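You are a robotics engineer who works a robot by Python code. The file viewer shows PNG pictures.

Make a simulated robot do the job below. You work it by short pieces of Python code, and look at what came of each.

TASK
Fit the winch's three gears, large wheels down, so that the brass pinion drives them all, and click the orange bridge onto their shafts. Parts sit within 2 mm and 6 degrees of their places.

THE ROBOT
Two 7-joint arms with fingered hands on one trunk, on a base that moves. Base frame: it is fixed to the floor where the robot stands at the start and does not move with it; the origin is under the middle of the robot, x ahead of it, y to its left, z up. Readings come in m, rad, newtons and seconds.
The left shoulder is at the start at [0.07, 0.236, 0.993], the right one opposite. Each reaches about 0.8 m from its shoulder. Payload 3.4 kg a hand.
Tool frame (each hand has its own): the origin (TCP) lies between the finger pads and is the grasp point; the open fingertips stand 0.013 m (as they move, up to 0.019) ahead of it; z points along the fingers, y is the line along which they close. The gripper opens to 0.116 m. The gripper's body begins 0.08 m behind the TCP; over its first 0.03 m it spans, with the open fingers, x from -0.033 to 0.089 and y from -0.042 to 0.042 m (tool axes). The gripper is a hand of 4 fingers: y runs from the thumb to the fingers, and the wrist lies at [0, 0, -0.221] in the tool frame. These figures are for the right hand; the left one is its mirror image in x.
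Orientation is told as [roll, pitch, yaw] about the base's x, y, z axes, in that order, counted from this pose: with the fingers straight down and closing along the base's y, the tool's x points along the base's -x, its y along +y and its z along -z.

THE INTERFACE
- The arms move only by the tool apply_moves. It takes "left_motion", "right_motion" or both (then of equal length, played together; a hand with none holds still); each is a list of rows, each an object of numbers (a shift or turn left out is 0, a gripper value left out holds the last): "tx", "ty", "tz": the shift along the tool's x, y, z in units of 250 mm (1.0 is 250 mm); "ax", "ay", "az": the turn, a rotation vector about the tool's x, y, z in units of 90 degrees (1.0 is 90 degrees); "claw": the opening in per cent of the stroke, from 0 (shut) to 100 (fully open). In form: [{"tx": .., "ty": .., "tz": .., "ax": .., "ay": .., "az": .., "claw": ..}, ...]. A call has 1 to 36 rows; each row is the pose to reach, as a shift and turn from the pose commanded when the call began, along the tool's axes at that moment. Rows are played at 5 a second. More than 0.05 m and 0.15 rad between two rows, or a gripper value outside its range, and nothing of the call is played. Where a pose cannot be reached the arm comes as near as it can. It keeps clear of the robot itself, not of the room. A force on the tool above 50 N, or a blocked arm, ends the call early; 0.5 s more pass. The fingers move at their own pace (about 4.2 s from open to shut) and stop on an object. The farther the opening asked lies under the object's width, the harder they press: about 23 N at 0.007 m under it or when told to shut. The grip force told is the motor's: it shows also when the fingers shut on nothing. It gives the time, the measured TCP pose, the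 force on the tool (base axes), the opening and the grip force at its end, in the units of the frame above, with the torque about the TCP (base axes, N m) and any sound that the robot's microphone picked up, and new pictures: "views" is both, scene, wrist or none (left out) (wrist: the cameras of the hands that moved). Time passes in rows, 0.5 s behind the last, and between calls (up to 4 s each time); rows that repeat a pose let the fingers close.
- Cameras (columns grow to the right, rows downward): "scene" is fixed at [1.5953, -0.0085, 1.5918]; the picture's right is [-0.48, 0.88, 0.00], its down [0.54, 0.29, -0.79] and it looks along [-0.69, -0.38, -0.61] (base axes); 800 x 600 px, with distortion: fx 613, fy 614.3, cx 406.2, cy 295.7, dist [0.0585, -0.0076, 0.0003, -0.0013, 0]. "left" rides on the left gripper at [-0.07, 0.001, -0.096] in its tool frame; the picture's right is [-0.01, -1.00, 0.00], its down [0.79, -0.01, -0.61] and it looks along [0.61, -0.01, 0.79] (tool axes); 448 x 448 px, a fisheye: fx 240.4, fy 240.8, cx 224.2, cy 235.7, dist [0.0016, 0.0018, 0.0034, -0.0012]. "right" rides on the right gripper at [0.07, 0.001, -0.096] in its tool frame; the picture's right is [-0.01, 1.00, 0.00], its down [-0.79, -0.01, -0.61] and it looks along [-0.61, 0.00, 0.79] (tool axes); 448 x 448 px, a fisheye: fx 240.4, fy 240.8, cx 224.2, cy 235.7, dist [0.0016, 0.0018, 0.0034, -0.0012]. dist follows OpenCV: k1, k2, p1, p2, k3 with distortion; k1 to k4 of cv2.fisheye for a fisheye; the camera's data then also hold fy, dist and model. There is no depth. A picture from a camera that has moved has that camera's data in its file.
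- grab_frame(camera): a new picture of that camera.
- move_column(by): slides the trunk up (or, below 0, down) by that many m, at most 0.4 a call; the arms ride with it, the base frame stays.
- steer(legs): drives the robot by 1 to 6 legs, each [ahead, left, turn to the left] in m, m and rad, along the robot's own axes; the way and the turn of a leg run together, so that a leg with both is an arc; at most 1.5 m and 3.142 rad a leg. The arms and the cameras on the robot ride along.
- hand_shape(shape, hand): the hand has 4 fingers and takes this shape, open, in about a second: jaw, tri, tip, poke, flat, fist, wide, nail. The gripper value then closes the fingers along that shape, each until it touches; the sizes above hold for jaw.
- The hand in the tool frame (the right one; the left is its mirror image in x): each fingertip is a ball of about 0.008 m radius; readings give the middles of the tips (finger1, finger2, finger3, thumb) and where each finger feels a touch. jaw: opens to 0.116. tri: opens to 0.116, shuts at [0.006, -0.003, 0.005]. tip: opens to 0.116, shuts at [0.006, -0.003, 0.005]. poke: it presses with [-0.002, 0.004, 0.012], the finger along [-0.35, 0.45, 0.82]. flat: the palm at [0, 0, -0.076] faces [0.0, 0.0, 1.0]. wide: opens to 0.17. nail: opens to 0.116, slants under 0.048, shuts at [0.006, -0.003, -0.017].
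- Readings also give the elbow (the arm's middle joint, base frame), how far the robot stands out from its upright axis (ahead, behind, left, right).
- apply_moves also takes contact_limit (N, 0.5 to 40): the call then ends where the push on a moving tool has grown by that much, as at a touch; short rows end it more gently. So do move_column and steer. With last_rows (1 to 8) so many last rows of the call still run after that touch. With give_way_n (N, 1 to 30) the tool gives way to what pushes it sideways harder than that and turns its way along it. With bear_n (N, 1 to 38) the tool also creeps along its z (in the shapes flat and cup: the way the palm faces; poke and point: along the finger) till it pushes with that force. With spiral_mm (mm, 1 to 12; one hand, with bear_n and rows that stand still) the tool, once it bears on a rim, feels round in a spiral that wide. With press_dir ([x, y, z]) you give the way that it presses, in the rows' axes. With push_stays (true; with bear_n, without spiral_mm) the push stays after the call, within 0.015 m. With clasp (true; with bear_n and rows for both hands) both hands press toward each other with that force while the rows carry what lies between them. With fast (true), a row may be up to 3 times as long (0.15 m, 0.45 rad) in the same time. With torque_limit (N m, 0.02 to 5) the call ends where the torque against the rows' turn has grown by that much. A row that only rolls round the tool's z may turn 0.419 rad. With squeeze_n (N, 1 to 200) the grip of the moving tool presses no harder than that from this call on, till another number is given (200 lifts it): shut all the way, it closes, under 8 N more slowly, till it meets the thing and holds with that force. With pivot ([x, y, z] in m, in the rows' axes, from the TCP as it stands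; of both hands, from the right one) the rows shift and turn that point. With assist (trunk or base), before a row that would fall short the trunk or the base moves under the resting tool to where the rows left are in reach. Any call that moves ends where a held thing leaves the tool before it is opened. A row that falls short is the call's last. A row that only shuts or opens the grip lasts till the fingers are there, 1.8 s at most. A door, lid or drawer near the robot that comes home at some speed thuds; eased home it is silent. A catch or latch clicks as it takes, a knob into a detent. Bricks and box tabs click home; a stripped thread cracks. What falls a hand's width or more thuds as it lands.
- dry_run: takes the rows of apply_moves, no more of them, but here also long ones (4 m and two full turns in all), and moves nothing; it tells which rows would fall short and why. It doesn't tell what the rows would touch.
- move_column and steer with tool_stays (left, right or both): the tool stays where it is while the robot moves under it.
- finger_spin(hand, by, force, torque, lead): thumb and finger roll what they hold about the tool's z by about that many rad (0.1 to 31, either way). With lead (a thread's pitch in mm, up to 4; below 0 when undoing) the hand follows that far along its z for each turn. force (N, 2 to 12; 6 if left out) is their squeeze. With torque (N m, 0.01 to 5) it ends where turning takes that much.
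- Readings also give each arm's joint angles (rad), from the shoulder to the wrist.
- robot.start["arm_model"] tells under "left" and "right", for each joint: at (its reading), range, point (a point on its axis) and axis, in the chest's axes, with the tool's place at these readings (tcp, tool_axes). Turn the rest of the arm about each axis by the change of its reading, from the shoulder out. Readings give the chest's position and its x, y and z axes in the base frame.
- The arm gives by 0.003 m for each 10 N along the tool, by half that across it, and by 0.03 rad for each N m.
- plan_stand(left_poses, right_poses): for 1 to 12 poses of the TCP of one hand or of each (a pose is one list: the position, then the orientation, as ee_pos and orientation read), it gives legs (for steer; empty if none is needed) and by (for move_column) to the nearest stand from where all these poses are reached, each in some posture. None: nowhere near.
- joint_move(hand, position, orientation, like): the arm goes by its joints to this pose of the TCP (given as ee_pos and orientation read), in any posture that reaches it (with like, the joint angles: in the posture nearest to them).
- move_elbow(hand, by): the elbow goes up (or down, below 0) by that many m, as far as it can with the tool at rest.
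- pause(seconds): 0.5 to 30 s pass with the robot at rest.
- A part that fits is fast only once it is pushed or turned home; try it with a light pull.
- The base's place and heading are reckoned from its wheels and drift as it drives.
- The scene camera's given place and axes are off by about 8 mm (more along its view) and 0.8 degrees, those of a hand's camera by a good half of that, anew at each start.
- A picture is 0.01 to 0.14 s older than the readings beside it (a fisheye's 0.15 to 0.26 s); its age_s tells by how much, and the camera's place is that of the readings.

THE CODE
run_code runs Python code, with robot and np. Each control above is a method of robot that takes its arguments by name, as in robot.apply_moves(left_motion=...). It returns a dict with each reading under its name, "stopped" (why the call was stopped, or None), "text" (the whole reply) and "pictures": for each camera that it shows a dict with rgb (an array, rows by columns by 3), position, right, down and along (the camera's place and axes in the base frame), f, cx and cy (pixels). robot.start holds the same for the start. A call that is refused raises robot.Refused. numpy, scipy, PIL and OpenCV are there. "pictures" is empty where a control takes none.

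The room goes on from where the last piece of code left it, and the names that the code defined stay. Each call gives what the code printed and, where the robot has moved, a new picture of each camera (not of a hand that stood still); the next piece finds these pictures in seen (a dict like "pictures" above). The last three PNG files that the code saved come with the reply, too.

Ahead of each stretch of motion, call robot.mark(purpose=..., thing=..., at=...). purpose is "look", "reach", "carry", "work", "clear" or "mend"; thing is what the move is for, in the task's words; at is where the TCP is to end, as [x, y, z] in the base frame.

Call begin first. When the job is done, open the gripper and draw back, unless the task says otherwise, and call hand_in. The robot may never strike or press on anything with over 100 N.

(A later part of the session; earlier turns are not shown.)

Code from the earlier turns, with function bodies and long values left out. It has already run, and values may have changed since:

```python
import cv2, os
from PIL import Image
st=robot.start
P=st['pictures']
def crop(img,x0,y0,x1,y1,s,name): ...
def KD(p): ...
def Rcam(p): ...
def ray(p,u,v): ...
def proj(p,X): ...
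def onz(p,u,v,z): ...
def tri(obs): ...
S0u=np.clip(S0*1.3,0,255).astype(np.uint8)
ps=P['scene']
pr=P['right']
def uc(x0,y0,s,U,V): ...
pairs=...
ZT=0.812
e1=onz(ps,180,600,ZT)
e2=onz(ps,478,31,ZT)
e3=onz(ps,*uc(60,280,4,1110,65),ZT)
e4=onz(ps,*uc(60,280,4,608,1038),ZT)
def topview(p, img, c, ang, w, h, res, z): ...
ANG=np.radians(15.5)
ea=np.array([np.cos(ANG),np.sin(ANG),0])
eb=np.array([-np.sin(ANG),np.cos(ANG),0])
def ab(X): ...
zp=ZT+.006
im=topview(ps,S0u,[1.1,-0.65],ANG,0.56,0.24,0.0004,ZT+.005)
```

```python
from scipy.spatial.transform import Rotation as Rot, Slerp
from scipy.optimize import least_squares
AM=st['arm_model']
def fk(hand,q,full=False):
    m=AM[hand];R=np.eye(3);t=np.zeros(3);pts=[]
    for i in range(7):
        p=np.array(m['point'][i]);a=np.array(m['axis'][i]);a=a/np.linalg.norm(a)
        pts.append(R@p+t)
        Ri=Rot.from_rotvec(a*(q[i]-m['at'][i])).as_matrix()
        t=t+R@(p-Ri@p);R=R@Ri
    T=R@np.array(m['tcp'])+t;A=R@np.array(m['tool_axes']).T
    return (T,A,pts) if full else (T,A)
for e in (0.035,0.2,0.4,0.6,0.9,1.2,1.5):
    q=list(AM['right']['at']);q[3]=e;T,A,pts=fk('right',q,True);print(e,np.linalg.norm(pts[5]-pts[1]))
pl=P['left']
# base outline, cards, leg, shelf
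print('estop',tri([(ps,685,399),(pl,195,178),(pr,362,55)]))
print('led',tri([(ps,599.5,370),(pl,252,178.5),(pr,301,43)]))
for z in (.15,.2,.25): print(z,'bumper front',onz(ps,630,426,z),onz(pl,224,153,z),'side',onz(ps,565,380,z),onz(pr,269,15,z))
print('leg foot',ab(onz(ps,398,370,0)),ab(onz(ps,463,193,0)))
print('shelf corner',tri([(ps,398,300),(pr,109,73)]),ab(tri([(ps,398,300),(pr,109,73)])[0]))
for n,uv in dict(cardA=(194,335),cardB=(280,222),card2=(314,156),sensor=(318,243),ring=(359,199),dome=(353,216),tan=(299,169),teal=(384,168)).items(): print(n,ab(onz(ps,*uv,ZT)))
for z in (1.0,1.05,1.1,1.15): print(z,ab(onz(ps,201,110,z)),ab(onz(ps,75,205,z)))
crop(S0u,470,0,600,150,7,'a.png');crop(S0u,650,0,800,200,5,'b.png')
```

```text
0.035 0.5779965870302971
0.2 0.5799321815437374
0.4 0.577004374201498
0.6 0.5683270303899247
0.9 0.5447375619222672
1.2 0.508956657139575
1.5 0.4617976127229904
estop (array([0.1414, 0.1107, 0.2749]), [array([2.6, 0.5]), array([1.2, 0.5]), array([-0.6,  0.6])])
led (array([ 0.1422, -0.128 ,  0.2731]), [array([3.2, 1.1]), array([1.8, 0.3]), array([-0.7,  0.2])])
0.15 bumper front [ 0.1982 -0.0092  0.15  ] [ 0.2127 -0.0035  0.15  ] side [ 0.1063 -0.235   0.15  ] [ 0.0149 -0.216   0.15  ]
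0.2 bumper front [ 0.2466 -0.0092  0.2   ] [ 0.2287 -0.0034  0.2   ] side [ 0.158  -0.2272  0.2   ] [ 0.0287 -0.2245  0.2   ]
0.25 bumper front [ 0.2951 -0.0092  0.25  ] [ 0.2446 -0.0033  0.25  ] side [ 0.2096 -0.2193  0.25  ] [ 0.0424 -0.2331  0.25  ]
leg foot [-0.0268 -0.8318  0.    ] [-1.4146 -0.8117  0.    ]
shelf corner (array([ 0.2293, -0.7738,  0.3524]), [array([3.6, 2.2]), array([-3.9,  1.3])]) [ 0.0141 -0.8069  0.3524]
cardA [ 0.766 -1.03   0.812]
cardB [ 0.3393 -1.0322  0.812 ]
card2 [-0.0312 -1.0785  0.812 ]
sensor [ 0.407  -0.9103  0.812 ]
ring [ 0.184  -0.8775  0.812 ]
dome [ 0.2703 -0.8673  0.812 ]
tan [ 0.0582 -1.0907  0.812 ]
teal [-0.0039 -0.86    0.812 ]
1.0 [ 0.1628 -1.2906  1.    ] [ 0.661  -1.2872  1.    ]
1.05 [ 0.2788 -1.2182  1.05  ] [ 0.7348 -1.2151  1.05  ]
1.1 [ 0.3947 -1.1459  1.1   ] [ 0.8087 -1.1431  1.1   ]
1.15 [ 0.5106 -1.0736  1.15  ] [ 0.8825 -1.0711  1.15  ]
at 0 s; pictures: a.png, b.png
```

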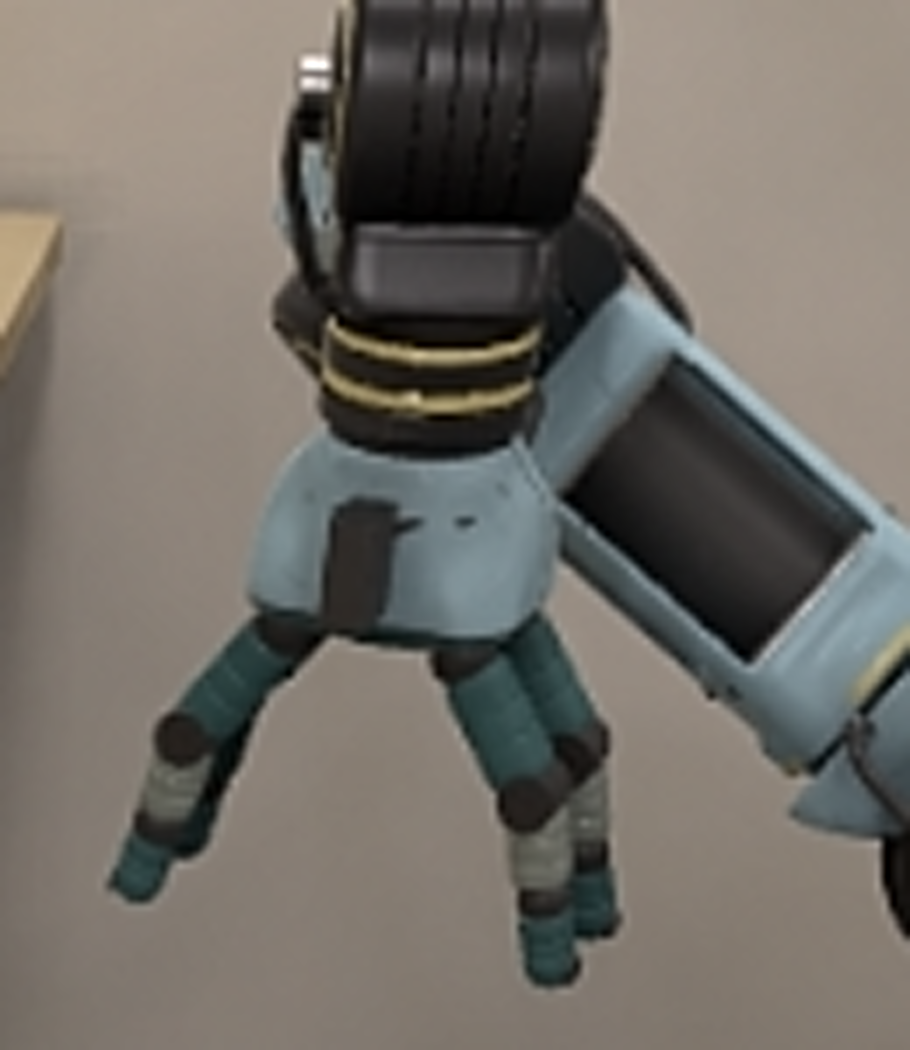

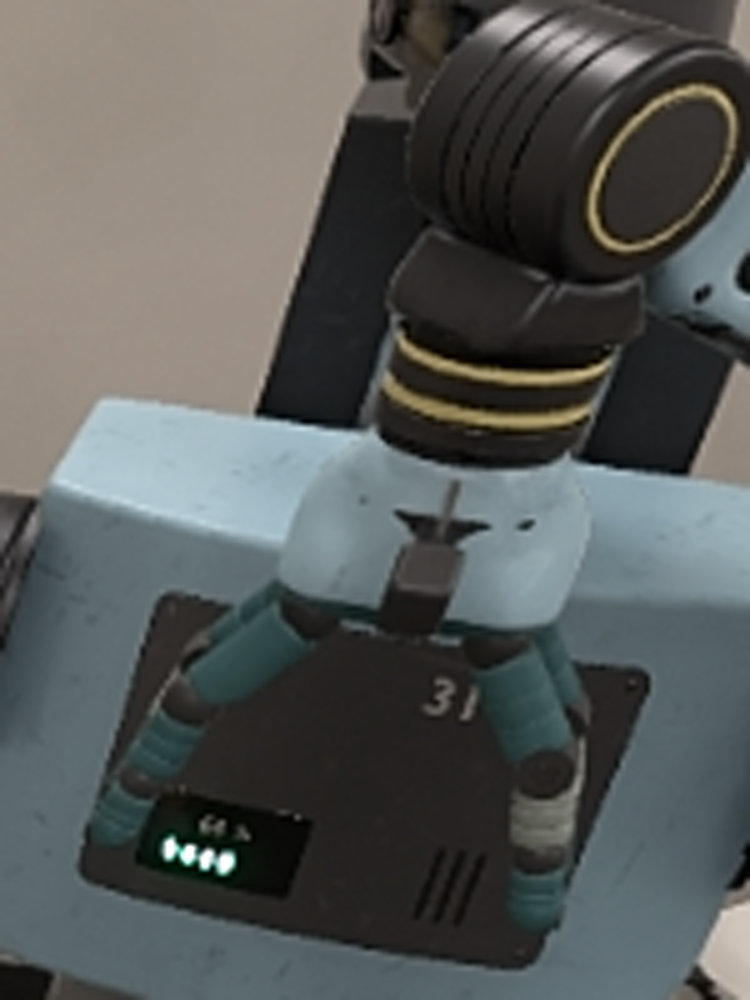

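```python
R0=np.diag([-1.,1,-1])
def Rori(o): return Rot.from_euler('xyz',o).as_matrix()@R0
def W(a,b,z): return ea*a+eb*b+np.array([0,0,z])
last=dict(st)
def upd(r):
    global last
    last={**last,**r}; return r
def pose(h,r=None):
    r=r or last
    return np.array(r[h+'_ee_pos'],float),Rori(r[h+'_orientation'])
def torow(p0,Rm0,p,Rm,claw=None):
    t=Rm0.T@(np.array(p)-p0)/0.25; a=Rot.from_matrix(Rm0.T@Rm).as_rotvec()/(np.pi/2)
    d=dict(tx=t[0],ty=t[1],tz=t[2],ax=a[0],ay=a[1],az=a[2]);d={k:float(v) for k,v in d.items()}
    if claw is not None:d['claw']=float(claw)
    return d
HEAD=ANG-np.pi/2
def torobot(X,A,B,H=HEAD):
    d=np.array(X)-W(A,B,0);c,s=np.cos(H),np.sin(H);return np.array([c*d[0]+s*d[1],-s*d[0]+c*d[1],d[2]])
for A in (0.36,0.45,0.54):
  for h,X,yaws in [('left',W(.69,-.859,.83),(90,-90)),('right',W(.173,-1.12,.83),(-90,)),]:
    for yw in yaws:
        p0,Rm0=pose(h);x=torobot(X,A,-.52);Rm=Rori([0,0,np.radians(yw)])
        rows=[torow(p0,Rm0,x+[0,0,.08],Rm),torow(p0,Rm0,x,Rm),torow(p0,Rm0,x+[0,0,.12],Rm)]
        r=robot.dry_run(**{h+'_motion':rows});print(A,h,yw,x,r['text'])
print(r.keys())
```

```text
0.36 left 90 [0.339 0.33  0.83 ] every row is in reach
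left fingertips at the last pose, as now bent (base frame): [[0.272, 0.35, 0.944], [0.272, 0.312, 0.944], [0.404, 0.312, 0.945], [0.404, 0.35, 0.945]]
0.36 left -90 [0.339 0.33  0.83 ] every row is in reach
left fingertips at the last pose, as now bent (base frame): [[0.404, 0.312, 0.945], [0.404, 0.35, 0.945], [0.272, 0.35, 0.944], [0.272, 0.312, 0.944]]
0.36 right -90 [ 0.6   -0.187  0.83 ] right hand would fall short: row 1, 2, 3 (row 1: joint 1, 2 at its end (1 is at the shoulder); short by 0.058 m and 0.262 rad; another posture of the arm reaches the last pose; with assist the robot looks for a place from which the rows are in reach)
right fingertips at the last pose, as now bent (base frame): [[0.664, -0.168, 0.946], [0.664, -0.206, 0.946], [0.532, -0.206, 0.946], [0.532, -0.168, 0.946]]
0.45 left 90 [0.339 0.24  0.83 ] every row is in reach
left fingertips at the last pose, as now bent (base frame): [[0.272, 0.26, 0.944], [0.272, 0.222, 0.944], [0.404, 0.222, 0.945], [0.404, 0.26, 0.945]]
0.45 left -90 [0.339 0.24  0.83 ] every row is in reach
left fingertips at the last pose, as now bent (base frame): [[0.404, 0.222, 0.945], [0.404, 0.26, 0.945], [0.272, 0.26, 0.944], [0.272, 0.222, 0.944]]
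0.45 right -90 [ 0.6   -0.277  0.83 ] right hand would fall short: row 1, 2, 3 (row 1: joint 1, 2 at its end (1 is at the shoulder); short by 0.014 m and 0.07 rad; another posture of the arm reaches the last pose; with assist the robot looks for a place from which the rows are in reach)
right fingertips at the last pose, as now bent (base frame): [[0.664, -0.258, 0.946], [0.664, -0.296, 0.946], [0.532, -0.296, 0.946], [0.532, -0.258, 0.946]]
0.54 left 90 [0.339 0.15  0.83 ] every row is in reach
left fingertips at the last pose, as now bent (base frame): [[0.272, 0.17, 0.944], [0.272, 0.132, 0.945], [0.404, 0.132, 0.945], [0.404, 0.17, 0.945]]
0.54 left -90 [0.339 0.15  0.83 ] every row is in reach
left fingertips at the last pose, as now bent (base frame): [[0.404, 0.132, 0.945], [0.404, 0.17, 0.945], [0.272, 0.17, 0.944], [0.272, 0.132, 0.945]]
0.54 right -90 [ 0.6   -0.367  0.83 ] right hand would fall short: row 3 (row 3: joint 1, 2 at its end (1 is at the shoulder); short by 0.031 m and 0.0 rad; another posture of the arm reaches the last pose; with assist the robot looks for a place from which the rows are in reach)
right fingertips at the last pose, as now bent (base frame): [[0.664, -0.348, 0.946], [0.664, -0.386, 0.946], [0.532, -0.386, 0.946], [0.532, -0.348, 0.946]]
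dict_keys(['stopped', 'text', 'right hand would fall short', 'right fingertips at the last pose, as now bent (base frame)', 'pictures'])
at 0 s; pictures: scene
```

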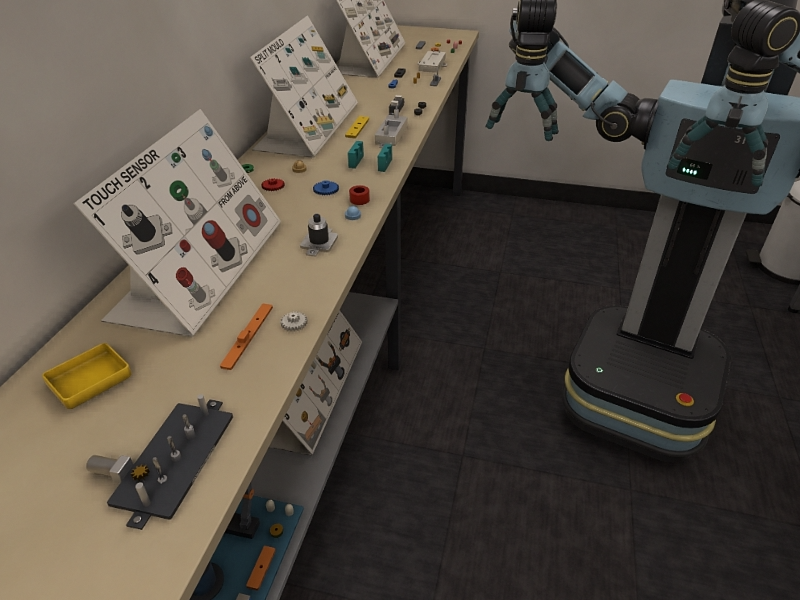

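```python
def ik(h,x,Rm,q0,zc=0.9942,wc=0.02):
    rg=np.array(AM[h]['range']);mid=rg.mean(1);half=(rg[:,1]-rg[:,0])/2
    tgt=np.array(x)-[0.0035,0,zc]
    def f(q):
        T,A=fk(h,q);return np.r_[(T-tgt)*10,Rot.from_matrix(A@Rm.T).as_rotvec()*3,wc*((q-mid)/half)**3]
    s=least_squares(f,np.clip(q0,rg[:,0]+1e-3,rg[:,1]-1e-3),bounds=(rg[:,0],rg[:,1]))
    T,A,pts=fk(h,s.x,True)
    return s.x,np.linalg.norm(T-tgt),pts[3]+[0.0035,0,zc]
Rz=lambda d:Rori([0,0,np.radians(d)])
for zc in (0.994,1.12):
    print('zc',zc)
    for n,h,x,yw,q0 in [('red pre','right',[.6,-.277,.93],-90,[1.7,0.3,1.5,.6,1.5,-1.7,0]),('red pre b','right',[.6,-.277,.93],-90,[1.7,0.3,-1.5,.6,1.5,-1.7,0]),('red','right',[.6,-.277,.83],-90,[1.7,0.3,-1.5,.6,1.5,-1.7,0]),('blue','right',[.46,-.29,.83],-90,[1.7,0.3,-1.5,.6,1.5,-1.7,0]),
      ('place','right',[.39,-.0,.85],-90,[1.7,0.3,-1.5,.6,1.5,-1.7,0]),('place up','right',[.39,-.0,.96],-90,[1.7,0.3,-1.5,.6,1.5,-1.7,0]),('place','right',[.39,.1,.85],-90,[1.7,0.3,-1.5,.6,1.5,-1.7,0]),
      ('white','left',[.34,.24,.83],-90,AM['left']['at']),('white','left',[.34,.24,.83],90,AM['left']['at']),('white up','left',[.34,.24,.96],90,AM['left']['at']),('lplace','left',[.39,.1,.85],90,AM['left']['at']),('lplace','left',[.39,.1,.85],-90,AM['left']['at'])]:
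        print(n,yw,*ik(h,x,Rz(yw),q0,zc))
```

```text
zc 0.994
red pre -90 [ 1.9276  0.4978 -1.7425  0.8092  1.7995 -1.789   0.3094] 7.708840497521667e-06 [ 0.3106 -0.3402  1.0794]
red pre b -90 [ 1.9276  0.4978 -1.7424  0.8092  1.7994 -1.789   0.3094] 7.710488639412242e-06 [ 0.3106 -0.3402  1.0794]
red -90 [ 1.726   0.6074 -1.6706  1.0053  1.6865 -1.6313  0.3949] 4.105636681010864e-06 [ 0.3096 -0.3672  1.0298]
blue -90 [ 1.8063  1.1162 -1.6815  1.8359  1.6995 -1.6419  0.7185] 5.065866923289876e-06 [ 0.2136 -0.4677  1.0262]
place -90 [ 1.9187  0.3346 -1.6823  1.8055  1.8943 -1.5009  1.4411] 2.7500948408713107e-06 [ 0.3238 -0.2973  1.0835]
place up -90 [ 2.1356  0.3004 -1.6107  1.6321  2.1205 -1.6628  1.347 ] 6.29368445392953e-06 [ 0.2994 -0.2879  1.1386]
place -90 [ 1.8775 -0.0243 -1.6417  1.4613  1.8868 -1.5279  1.4679] 8.079319776432906e-06 [ 0.3318 -0.1992  1.0755]
white -90 [ 1.8173  1.288  -1.6103  2.3577 -1.3808  1.6634 -2.0645] 1.893781991863101e-05 [0.1723 0.4923 1.0179]
white 90 [ 1.8297  1.2874 -1.6232  2.3578 -1.379   1.6602  1.077 ] 1.963986765941709e-05 [0.1722 0.4923 1.0188]
white up 90 [ 2.2671  1.1562 -1.6685  2.1431 -1.0285  1.8657  1.0549] 1.1662050833106926e-05 [0.1775 0.4766 1.079 ]
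lplace 90 [ 1.9957  0.6703 -1.7684  2.0227 -1.2399  1.4968  1.3067] 3.7174531602221987e-06 [0.2847 0.3856 1.0845]
lplace -90 [ 1.9787  0.6732 -1.7506  2.0228 -1.2493  1.5086 -1.8312] 3.6719359190036667e-06 [0.2856 0.3862 1.0812]
zc 1.12
red pre -90 [ 1.6649  0.6185 -1.645   1.024   1.6489 -1.5954  0.4035] 3.610616909887487e-06 [ 0.3098 -0.3698  1.1417]
red pre b -90 [ 1.6649  0.6185 -1.645   1.024   1.6489 -1.5954  0.4035] 3.610711387504609e-06 [ 0.3098 -0.3698  1.1417]
red -90 [ 1.415   0.6017 -1.5242  0.9925  1.4884 -1.4672  0.3919] 2.295183116534014e-06 [ 0.3103 -0.3658  1.0852]
blue -90 [ 1.358   1.1118 -1.5297  1.8267  1.444  -1.4506  0.7203] 2.7092027723397853e-06 [ 0.2151 -0.4671  1.0914]
place -90 [ 1.5921  0.3293 -1.7423  1.8264  1.551  -1.4049  1.4967] 1.4190692065209488e-06 [ 0.3393 -0.2963  1.1221]
place up -90 [ 1.883   0.3356 -1.6933  1.8187  1.8553 -1.4827  1.4523] 2.4006047112045735e-06 [ 0.3269 -0.2976  1.2001]
place -90 [ 1.5446 -0.0269 -1.6958  1.4831  1.5579 -1.4432  1.5122] 7.178250786822672e-06 [ 0.3438 -0.1988  1.1104]
white -90 [ 1.3003  1.2827 -1.5511  2.3478 -1.7932  1.4571 -2.0643] 1.822964800627709e-05 [0.1729 0.4917 1.0921]
white 90 [ 1.2778  1.2821 -1.5276  2.3479 -1.7964  1.463   1.0765] 1.9162856694919706e-05 [0.1726 0.4916 1.0904]
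white up 90 [ 1.8462  1.2852 -1.6256  2.3544 -1.3663  1.6665  1.0767] 1.935572059216093e-05 [0.1723 0.4921 1.1466]
lplace 90 [ 1.6245  0.6748 -1.7856  2.0454 -1.6146  1.3925  1.3699] 4.554869327152209e-06 [0.3024 0.3866 1.1264]
lplace -90 [ 1.6271  0.6748 -1.7883  2.0454 -1.6132  1.3906 -1.7719] 3.9841173070938545e-06 [0.3023 0.3866 1.1269]
at 0 s; pictures: none, as the robot has not moved
```

```python
def leg_to(X,H):
    x,y,h=last['robot x, y, heading'];d=np.array([X[0]-x,X[1]-y]);c,s=np.cos(h),np.sin(h)
    l=np.array([c*d[0]+s*d[1],-s*d[0]+c*d[1]]);th=H-h
    if abs(th)>1e-4:
        V=np.array([[np.sin(th),-(1-np.cos(th))],[1-np.cos(th),np.sin(th)]])/th;l=np.linalg.solve(V,l)
    return [float(l[0]),float(l[1]),float(th)]
lg=leg_to(W(.40,-.52,0),HEAD);print(lg)
# clearance check along the arc
x,y,h=last['robot x, y, heading'];mn=9
for i in range(100):
    h+=lg[2]/200;x+=(np.cos(h)*lg[0]-np.sin(h)*lg[1])/100;y+=(np.sin(h)*lg[0]+np.cos(h)*lg[1])/100;h+=lg[2]/200
    for cx,cy in ((.23,.23),(.23,-.23),(-.27,-.23)):
        mn=min(mn,np.array([x+np.cos(h)*cx-np.sin(h)*cy,y+np.sin(h)*cx+np.cos(h)*cy,0])@eb)
print('min b',mn)
if mn>-0.77:
    robot.mark(purpose='reach',thing='white gear',at=[float(v) for v in W(.69,-.859,.83)])
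    r=upd(robot.steer(legs=[lg]));print(r['text'])
```

```text
[0.7071939099040716, 0.0069719294009139045, -1.2972702927357755]
min b -0.7500036529956104
time_s: 4.2
left_ee_pos: [0.6366, -0.8527, 1.0946]
left_orientation: [0.002, 0.002, -1.331]
left_force: [-0.8, 0.1, -0.4]
left_moment: [0.02, 0.03, 0.02]
left_gripper_width: 0.1158
left_finger_force: 0.0
left_shape: jaw
left_fingertips: [[-0.0187, 0.0663, 0.0048], [0.0186, 0.0664, 0.0048], [0.0196, -0.0672, 0.005], [-0.0193, -0.0664, 0.0042]]
left_joint angles: [2.323, -0.117, -1.78, 0.607, -0.883, 2.011, -0.77]
left_elbow: [0.76, -0.6095, 1.1725]
right_ee_pos: [0.2324, -0.831, 1.0506]
right_orientation: [0.003, 0.001, -1.333]
right_force: [0.7, 0.5, 1.0]
right_moment: [0.04, 0.0, 0.01]
right_gripper_width: 0.1157
right_finger_force: 0.0
right_shape: jaw
right_fingertips: [[0.0187, 0.0668, 0.005], [-0.0198, 0.0664, 0.0053], [-0.0184, -0.0664, 0.0048], [0.0187, -0.0661, 0.0046]]
right_joint angles: [0.017, 2.094, 0.511, 1.684, 2.203, -1.958, -1.192]
right_elbow: [0.0946, -0.5895, 1.1427]
trunk travel left (down, up): [-0.5, 0.44]
robot x, y, heading: [0.5208, -0.3896, -1.334]
stands out: [0.571, 0.263, 0.293, 0.541]
chest position: [0.5236, -0.3945, 0.9934]
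chest axes: [[0.2366, -0.9716, -0.0036], [0.9716, 0.2366, 0.0018], [-0.0009, -0.004, 1.0]]
cut short: leg 1
at 4 s; pictures: scene, right, left
```

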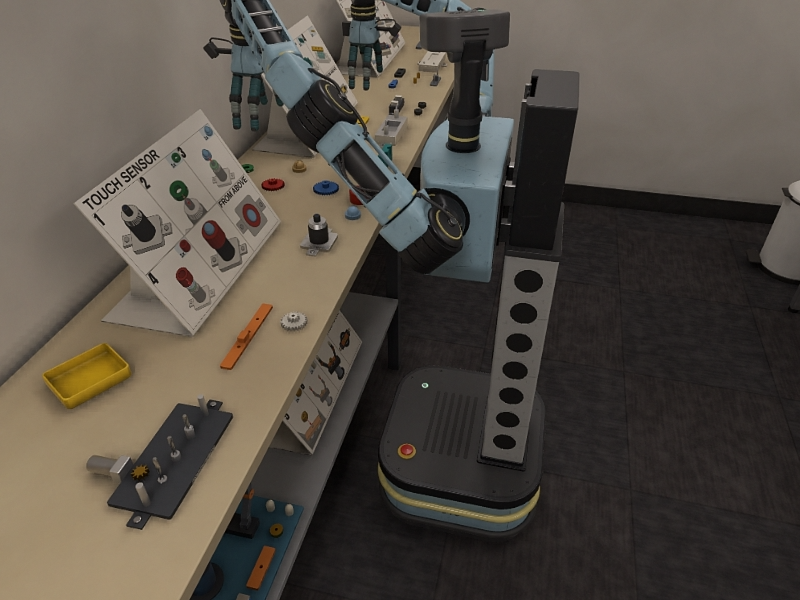

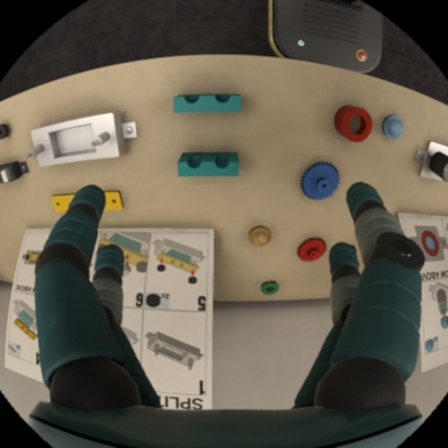

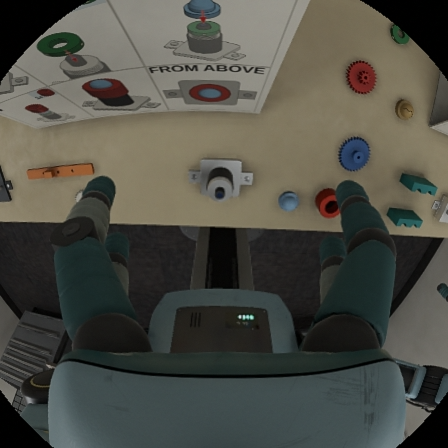

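```python
print(r['stopped'],r.get('cut short'))
def grab(cam,n=4):
    fs=[robot.grab_frame(camera=cam)['pictures'][cam] for i in range(n)]
    p=dict(fs[-1]);p['img']=np.mean([f['rgb'].astype(np.float32) for f in fs],0);p['u8']=np.clip(p['img']*1.35,0,255).astype(np.uint8)
    if cam!='scene':p['tcp'],p['R']=pose(cam)
    return p
L1=grab('left');R1=grab('right');S1=grab('scene')
crop(L1['u8'],270,20,448,240,5,'a.png');crop(R1['u8'],230,90,448,310,5,'b.png');crop(L1['u8'],0,130,140,240,8,'c.png')
for n,a,b,c in [('blue',(357,156.5),(321,182),uc(250,165,9,679,155)),('red',(363.5,76),(313,250.5),uc(250,165,9,203,133)),('green',(400,33),(269.5,287.5),(247,167)),('dome',(289,201),(393,127),(353,212.5))]:
    X,e=tri([(L1,*a),(R1,*b)]);X2,e2_=tri([(L1,*a),(R1,*b),(ps,*c)]);print(n,ab(X),e,ab(X2),e2_)
print('estop',onz(ps,406.5,450,.275),onz(ps,685,399,.275),'led',onz(ps,425,385,.273),onz(ps,599.5,370,.273))
```

```text
None leg 1
blue [ 0.152  -0.9451  0.8145] [array([ 0.3, -0.3]), array([ 0.3, -0.3])] [ 0.1567 -0.9563  0.828 ] [array([ 2.8, -3.9]), array([4.8, 9.9]), array([8. , 3.5])]
red [ 0.1631 -1.0873  0.8146] [array([ 0.1, -0.1]), array([ 0.1, -0.1])] [ 0.1682 -1.0986  0.8227] [array([ 0.6, -7.2]), array([2.6, 6.9]), array([8.7, 3.8])]
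green [ 0.0886 -1.1875  0.8108] [array([ 1.7, -0.9]), array([ 0.8, -1.5])] [ 0.0929 -1.2036  0.8117] [array([  0.4, -10.1]), array([2.1, 3.5]), array([9.3, 3.2])]
dome [ 0.2707 -0.8451  0.8092] [array([-0.7,  1.2]), array([-1.1,  0.9])] [ 0.2711 -0.8538  0.8192] [array([ 0.9, -0.3]), array([1.6, 7.7]), array([5. , 1.8])]
estop [ 0.6863 -0.5052  0.275 ] [0.1431 0.1041 0.275 ] led [ 0.4525 -0.5709  0.273 ] [ 0.1422 -0.1375  0.273 ]
at 4 s; pictures: a.png, b.png, c.png
```

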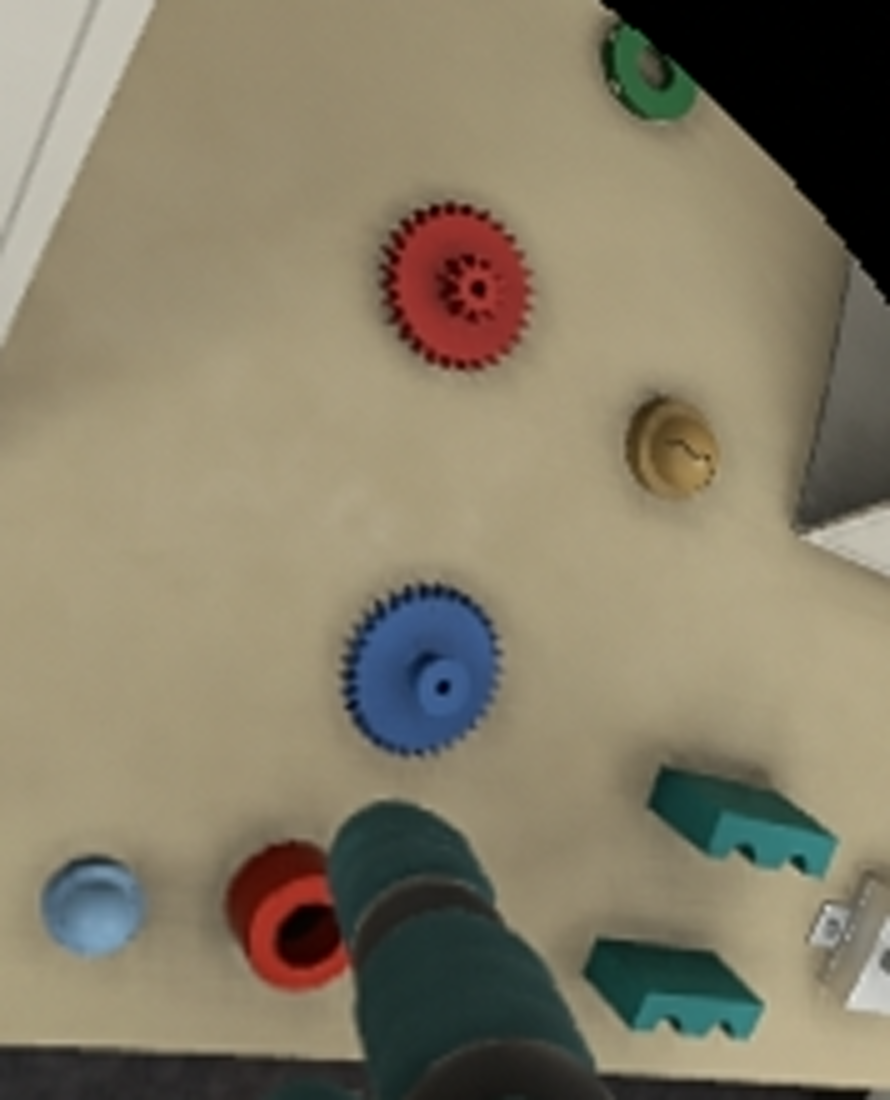

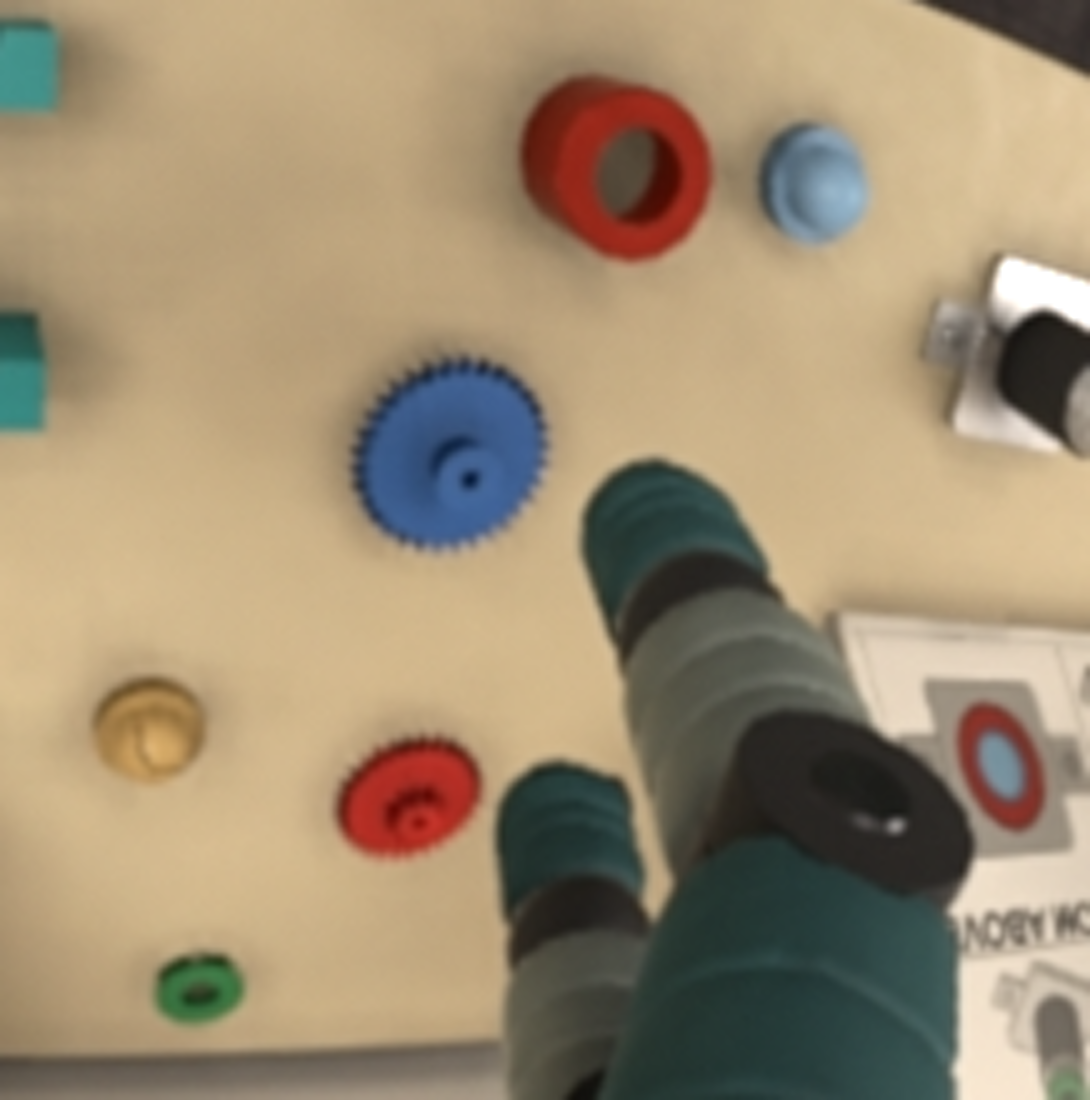

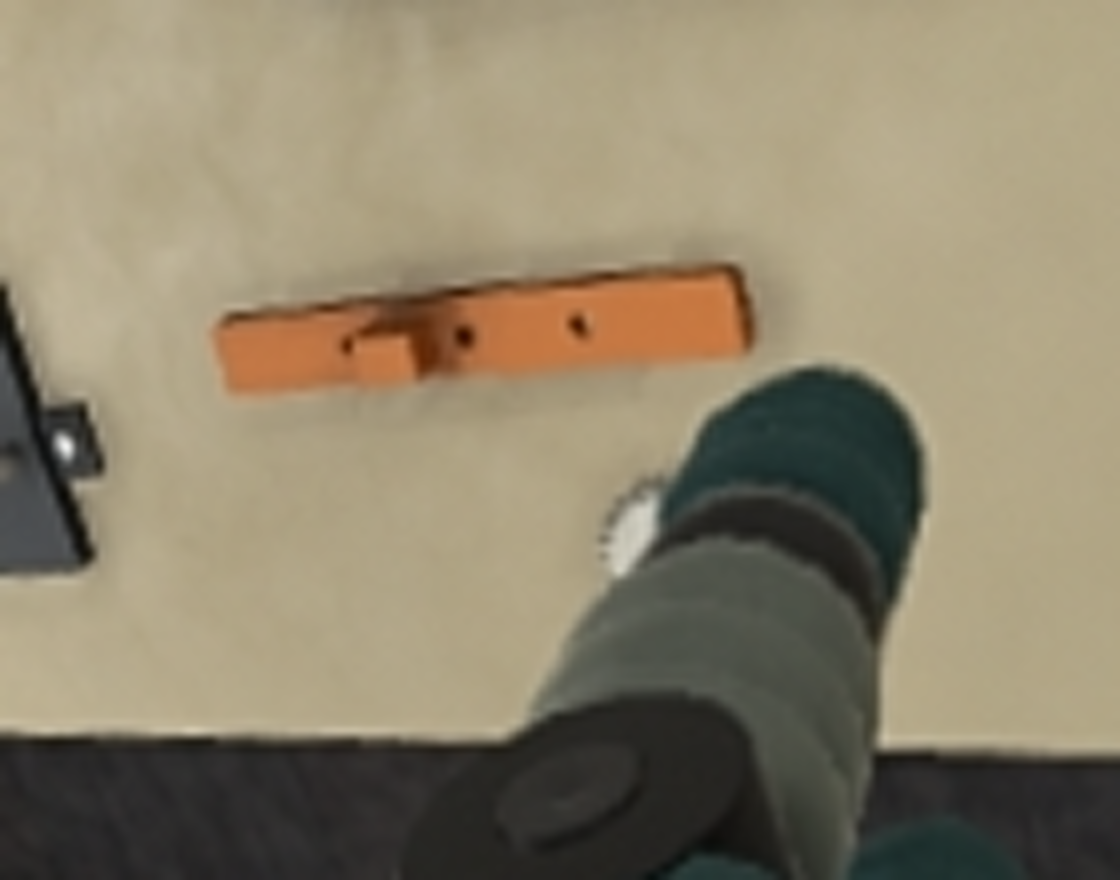

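```python
robot.mark(purpose='reach',thing='white gear',at=[float(v) for v in W(.69,-.85,.82)])
r=upd(robot.hand_shape(shape='tri',hand='left'));print(r['text'])
L2=grab('left');S2=grab('scene')
crop(L2['u8'],0,0,448,448,2,'a.png');crop(S2['u8'],180,0,330,150,6,'b.png')
```

```text
time_s: 5.1
left_ee_pos: [0.6353, -0.8508, 1.0954]
left_orientation: [0.002, 0.002, -1.329]
left_force: [0.1, -0.5, 0.0]
left_moment: [-0.02, 0.01, 0.0]
left_gripper_width: 0.1158
left_finger_force: 0.1
left_shape: tri
left_fingertips: [[-0.0187, 0.0663, 0.0048], [0.0186, 0.0664, 0.0048], [0.0196, -0.0672, 0.005], [-0.0193, -0.0664, 0.0042]]
left_joint angles: [2.321, -0.119, -1.78, 0.602, -0.883, 2.011, -0.773]
left_elbow: [0.76, -0.6095, 1.1725]
right_ee_pos: [0.2328, -0.8306, 1.05]
right_orientation: [0.003, 0.001, -1.333]
right_force: [0.2, 0.3, 0.1]
right_moment: [-0.02, 0.03, -0.01]
right_gripper_width: 0.1157
right_finger_force: 0.1
right_shape: jaw
right_fingertips: [[0.0187, 0.0668, 0.005], [-0.0198, 0.0664, 0.0053], [-0.0184, -0.0664, 0.0048], [0.0187, -0.0661, 0.0046]]
right_joint angles: [0.012, 2.096, 0.511, 1.682, 2.203, -1.957, -1.194]
right_elbow: [0.0946, -0.5895, 1.1427]
trunk travel left (down, up): [-0.5, 0.44]
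robot x, y, heading: [0.5207, -0.3892, -1.334]
stands out: [0.571, 0.263, 0.293, 0.54]
chest position: [0.5243, -0.3915, 0.9924]
chest axes: [[0.2374, -0.9714, -0.0022], [0.9714, 0.2374, 0.0016], [-0.001, -0.0025, 1.0]]
at 5 s; pictures: scene, a.png, b.png
```

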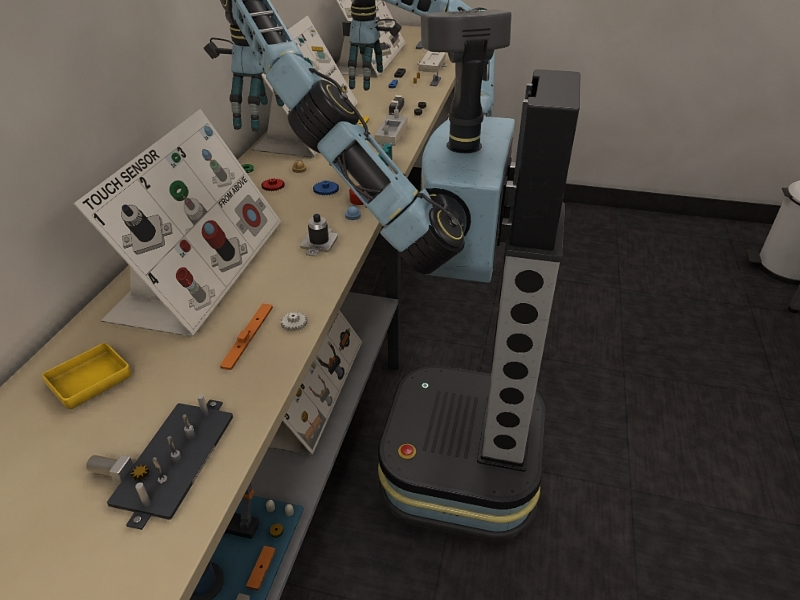

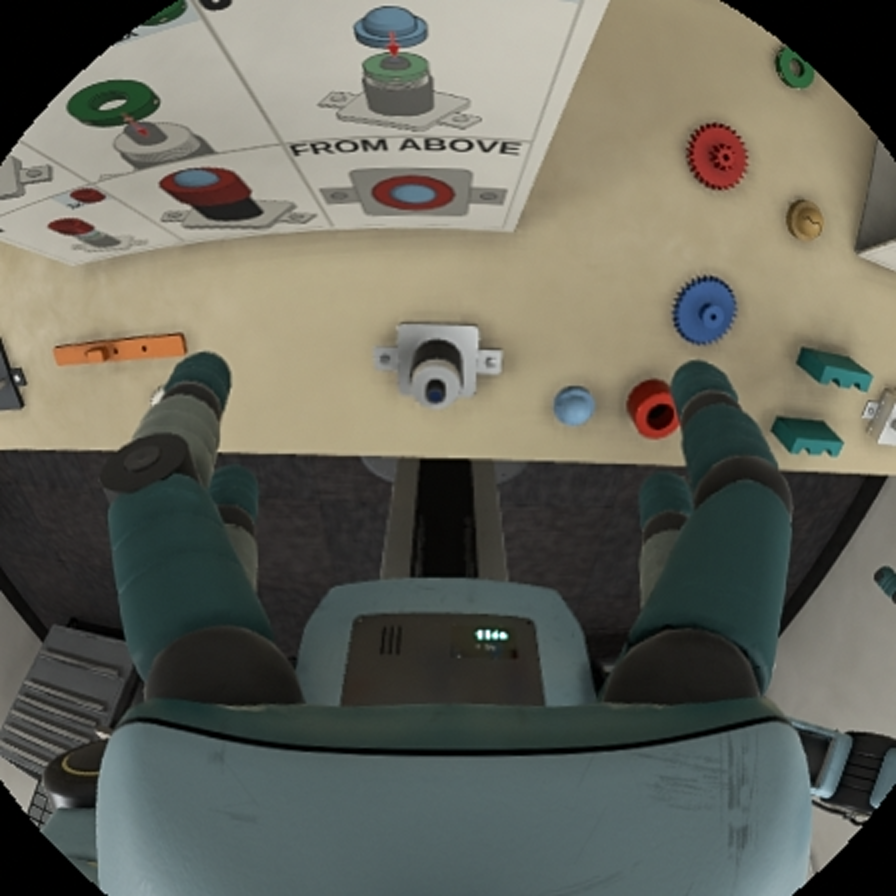

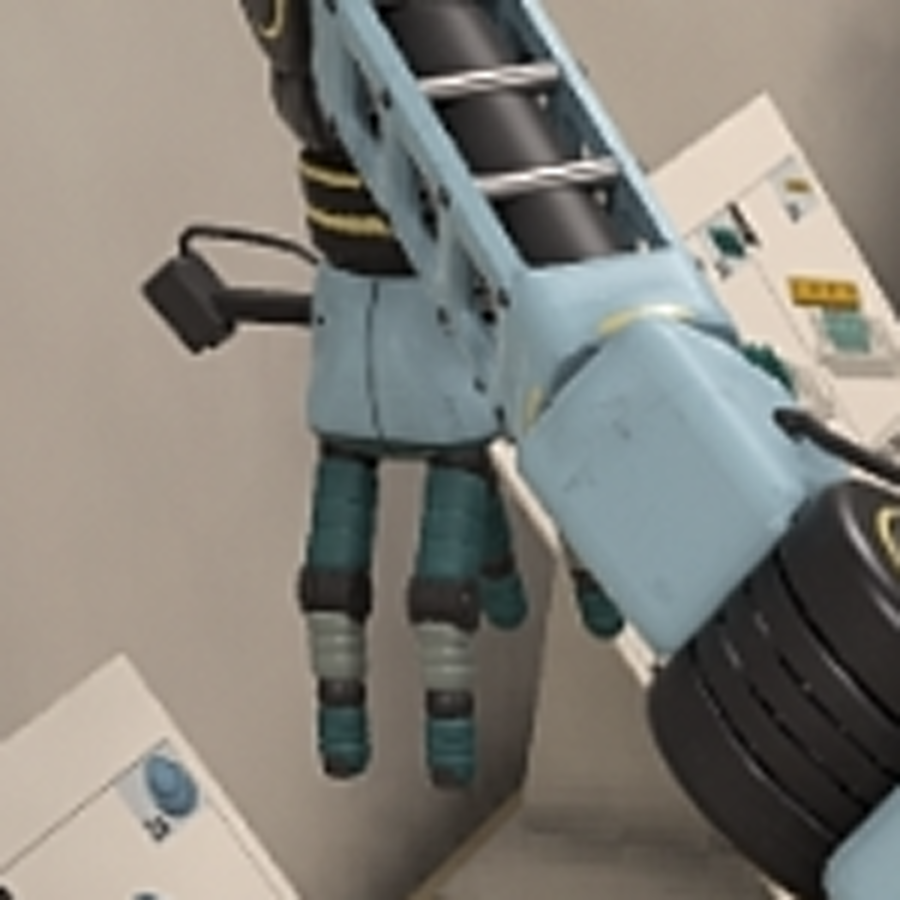

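```python
def rows_path(h,pts,Rm=None,claw=None,step=0.035,astep=0.12,nmin=3,hold=0,claw_lin=True):
    p0,Rm0=pose(h);Rm=Rm0 if Rm is None else Rm
    Pp=np.vstack([p0]+[np.array(p,float) for p in pts])
    if len(Pp)>2:   # round the corners
        for _ in range(2):
            Q=[Pp[0]]
            for i in range(1,len(Pp)-1):
                for j in (i-1,i+1):
                    d=Pp[j]-Pp[i];L=np.linalg.norm(d);Q.append(Pp[i]+d*min(0.25,0.03/max(L,1e-9)))
            Pp=np.array(Q+[Pp[-1]])
    s=np.r_[0,np.cumsum(np.linalg.norm(np.diff(Pp,axis=0),axis=1))];rv=Rot.from_matrix(Rm0.T@Rm).as_rotvec()
    n=max(nmin,int(np.ceil(1.3*max(s[-1]/step,np.linalg.norm(rv)/astep))));rows=[]
    for i in range(1,n+1):
        t=i/n;u=0.5*t+0.5*(3*t*t-2*t**3)
        p=[np.interp(u*s[-1],s,Pp[:,k]) for k in range(3)]
        rows.append(torow(p0,Rm0,p,Rm0@Rot.from_rotvec(rv*u).as_matrix(),claw))
    return rows+[rows[-1]]*hold
def show(r,h):
    print('t',r['time_s'],'stopped',r['stopped'])
    for k,v in r.items():
        if k.startswith(h) or not(k.startswith(('left_','right_')) or k in('text','pictures','stopped','time_s','stands out','chest axes','trunk travel left (down, up)')): print(' ',k,v)
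def go(h,pts,Rm=None,claw=None,step=0.035,astep=0.12,nmin=3,hold=0,quiet=False,**kw):
    rows=rows_path(h,pts,Rm,claw,step,astep,nmin,hold)
    r=upd(robot.apply_moves(**{h+'_motion':rows},**kw))
    if not quiet: show(r,h)
    return r
def Ry(rel): return Rori([0,0,last['robot x, y, heading'][2]+np.radians(rel)])
def mark(p,t,x): robot.mark(purpose=p,thing=t,at=[round(float(v),4) for v in x])
ZT=0.797
gw=onz(L1,85.5,197,ZT+.008);print(gw,ab(gw))
tg=np.array([gw[0],gw[1],0.93])
mark('reach','white gear',[gw[0],gw[1],0.82])
r=go('left',[tg],Ry(-90),claw=50)
```

```text
[ 0.876  -0.6602  0.805 ] [ 0.6677 -0.8702  0.805 ]
t 9.2 stopped None
  left_ee_pos [0.8769, -0.6605, 0.9289]
  left_orientation [0.004, -0.005, -2.902]
  left_force [0.4, 1.0, 0.5]
  left_moment [0.03, -0.03, 0.02]
  left_gripper_width 0.0573
  left_finger_force 0.0
  left_shape tri
  left_fingertips [[-0.0189, 0.0373, 0.0059], [0.019, 0.0368, 0.0049], [0.0182, -0.0371, 0.0052], [-0.019, -0.037, 0.0046]]
  left_joint angles [2.161, 1.307, -1.642, 2.18, -1.152, 1.876, -2.21]
  left_elbow [1.0402, -0.4227, 1.0464]
  left joints allow a turn about the tool's z of [0.698, -5.236]
  robot x, y, heading [0.5207, -0.3892, -1.334]
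  chest position [0.5245, -0.3905, 0.9933]
at 9 s; pictures: scene, left
```

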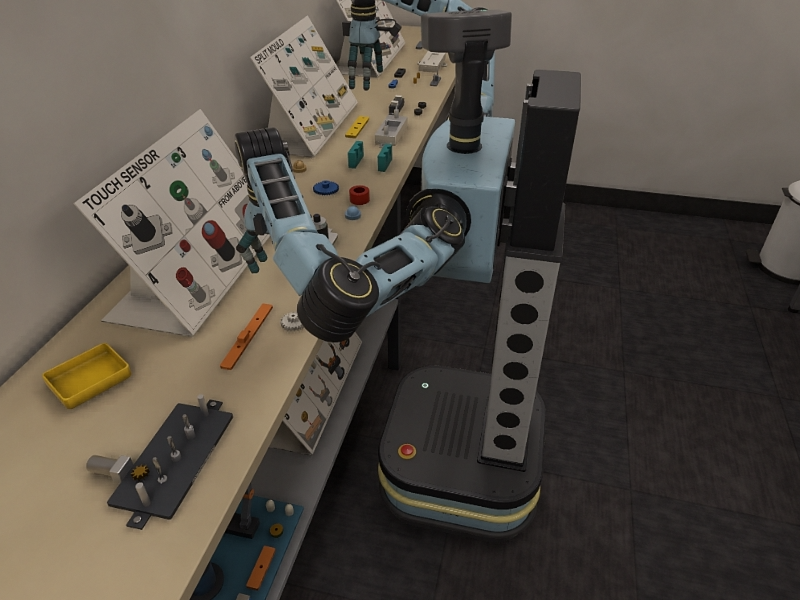

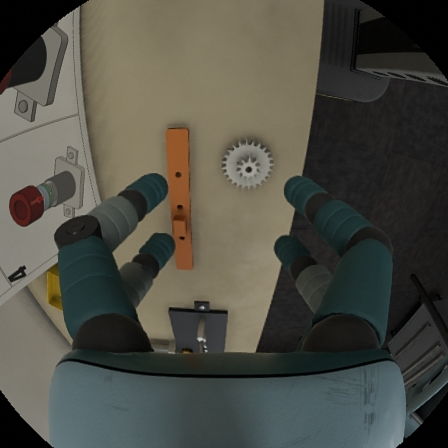

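```python
L3=grab('left',6);S3=grab('scene')
crop(L3['u8'],150,115,290,280,7,'a.png')
crop(L3['u8'],150,290,250,365,10,'b.png')
crop(L2['u8'],15,150,115,200,12,'c.png')
```

```text
at 9 s; pictures: a.png, b.png, c.png
```

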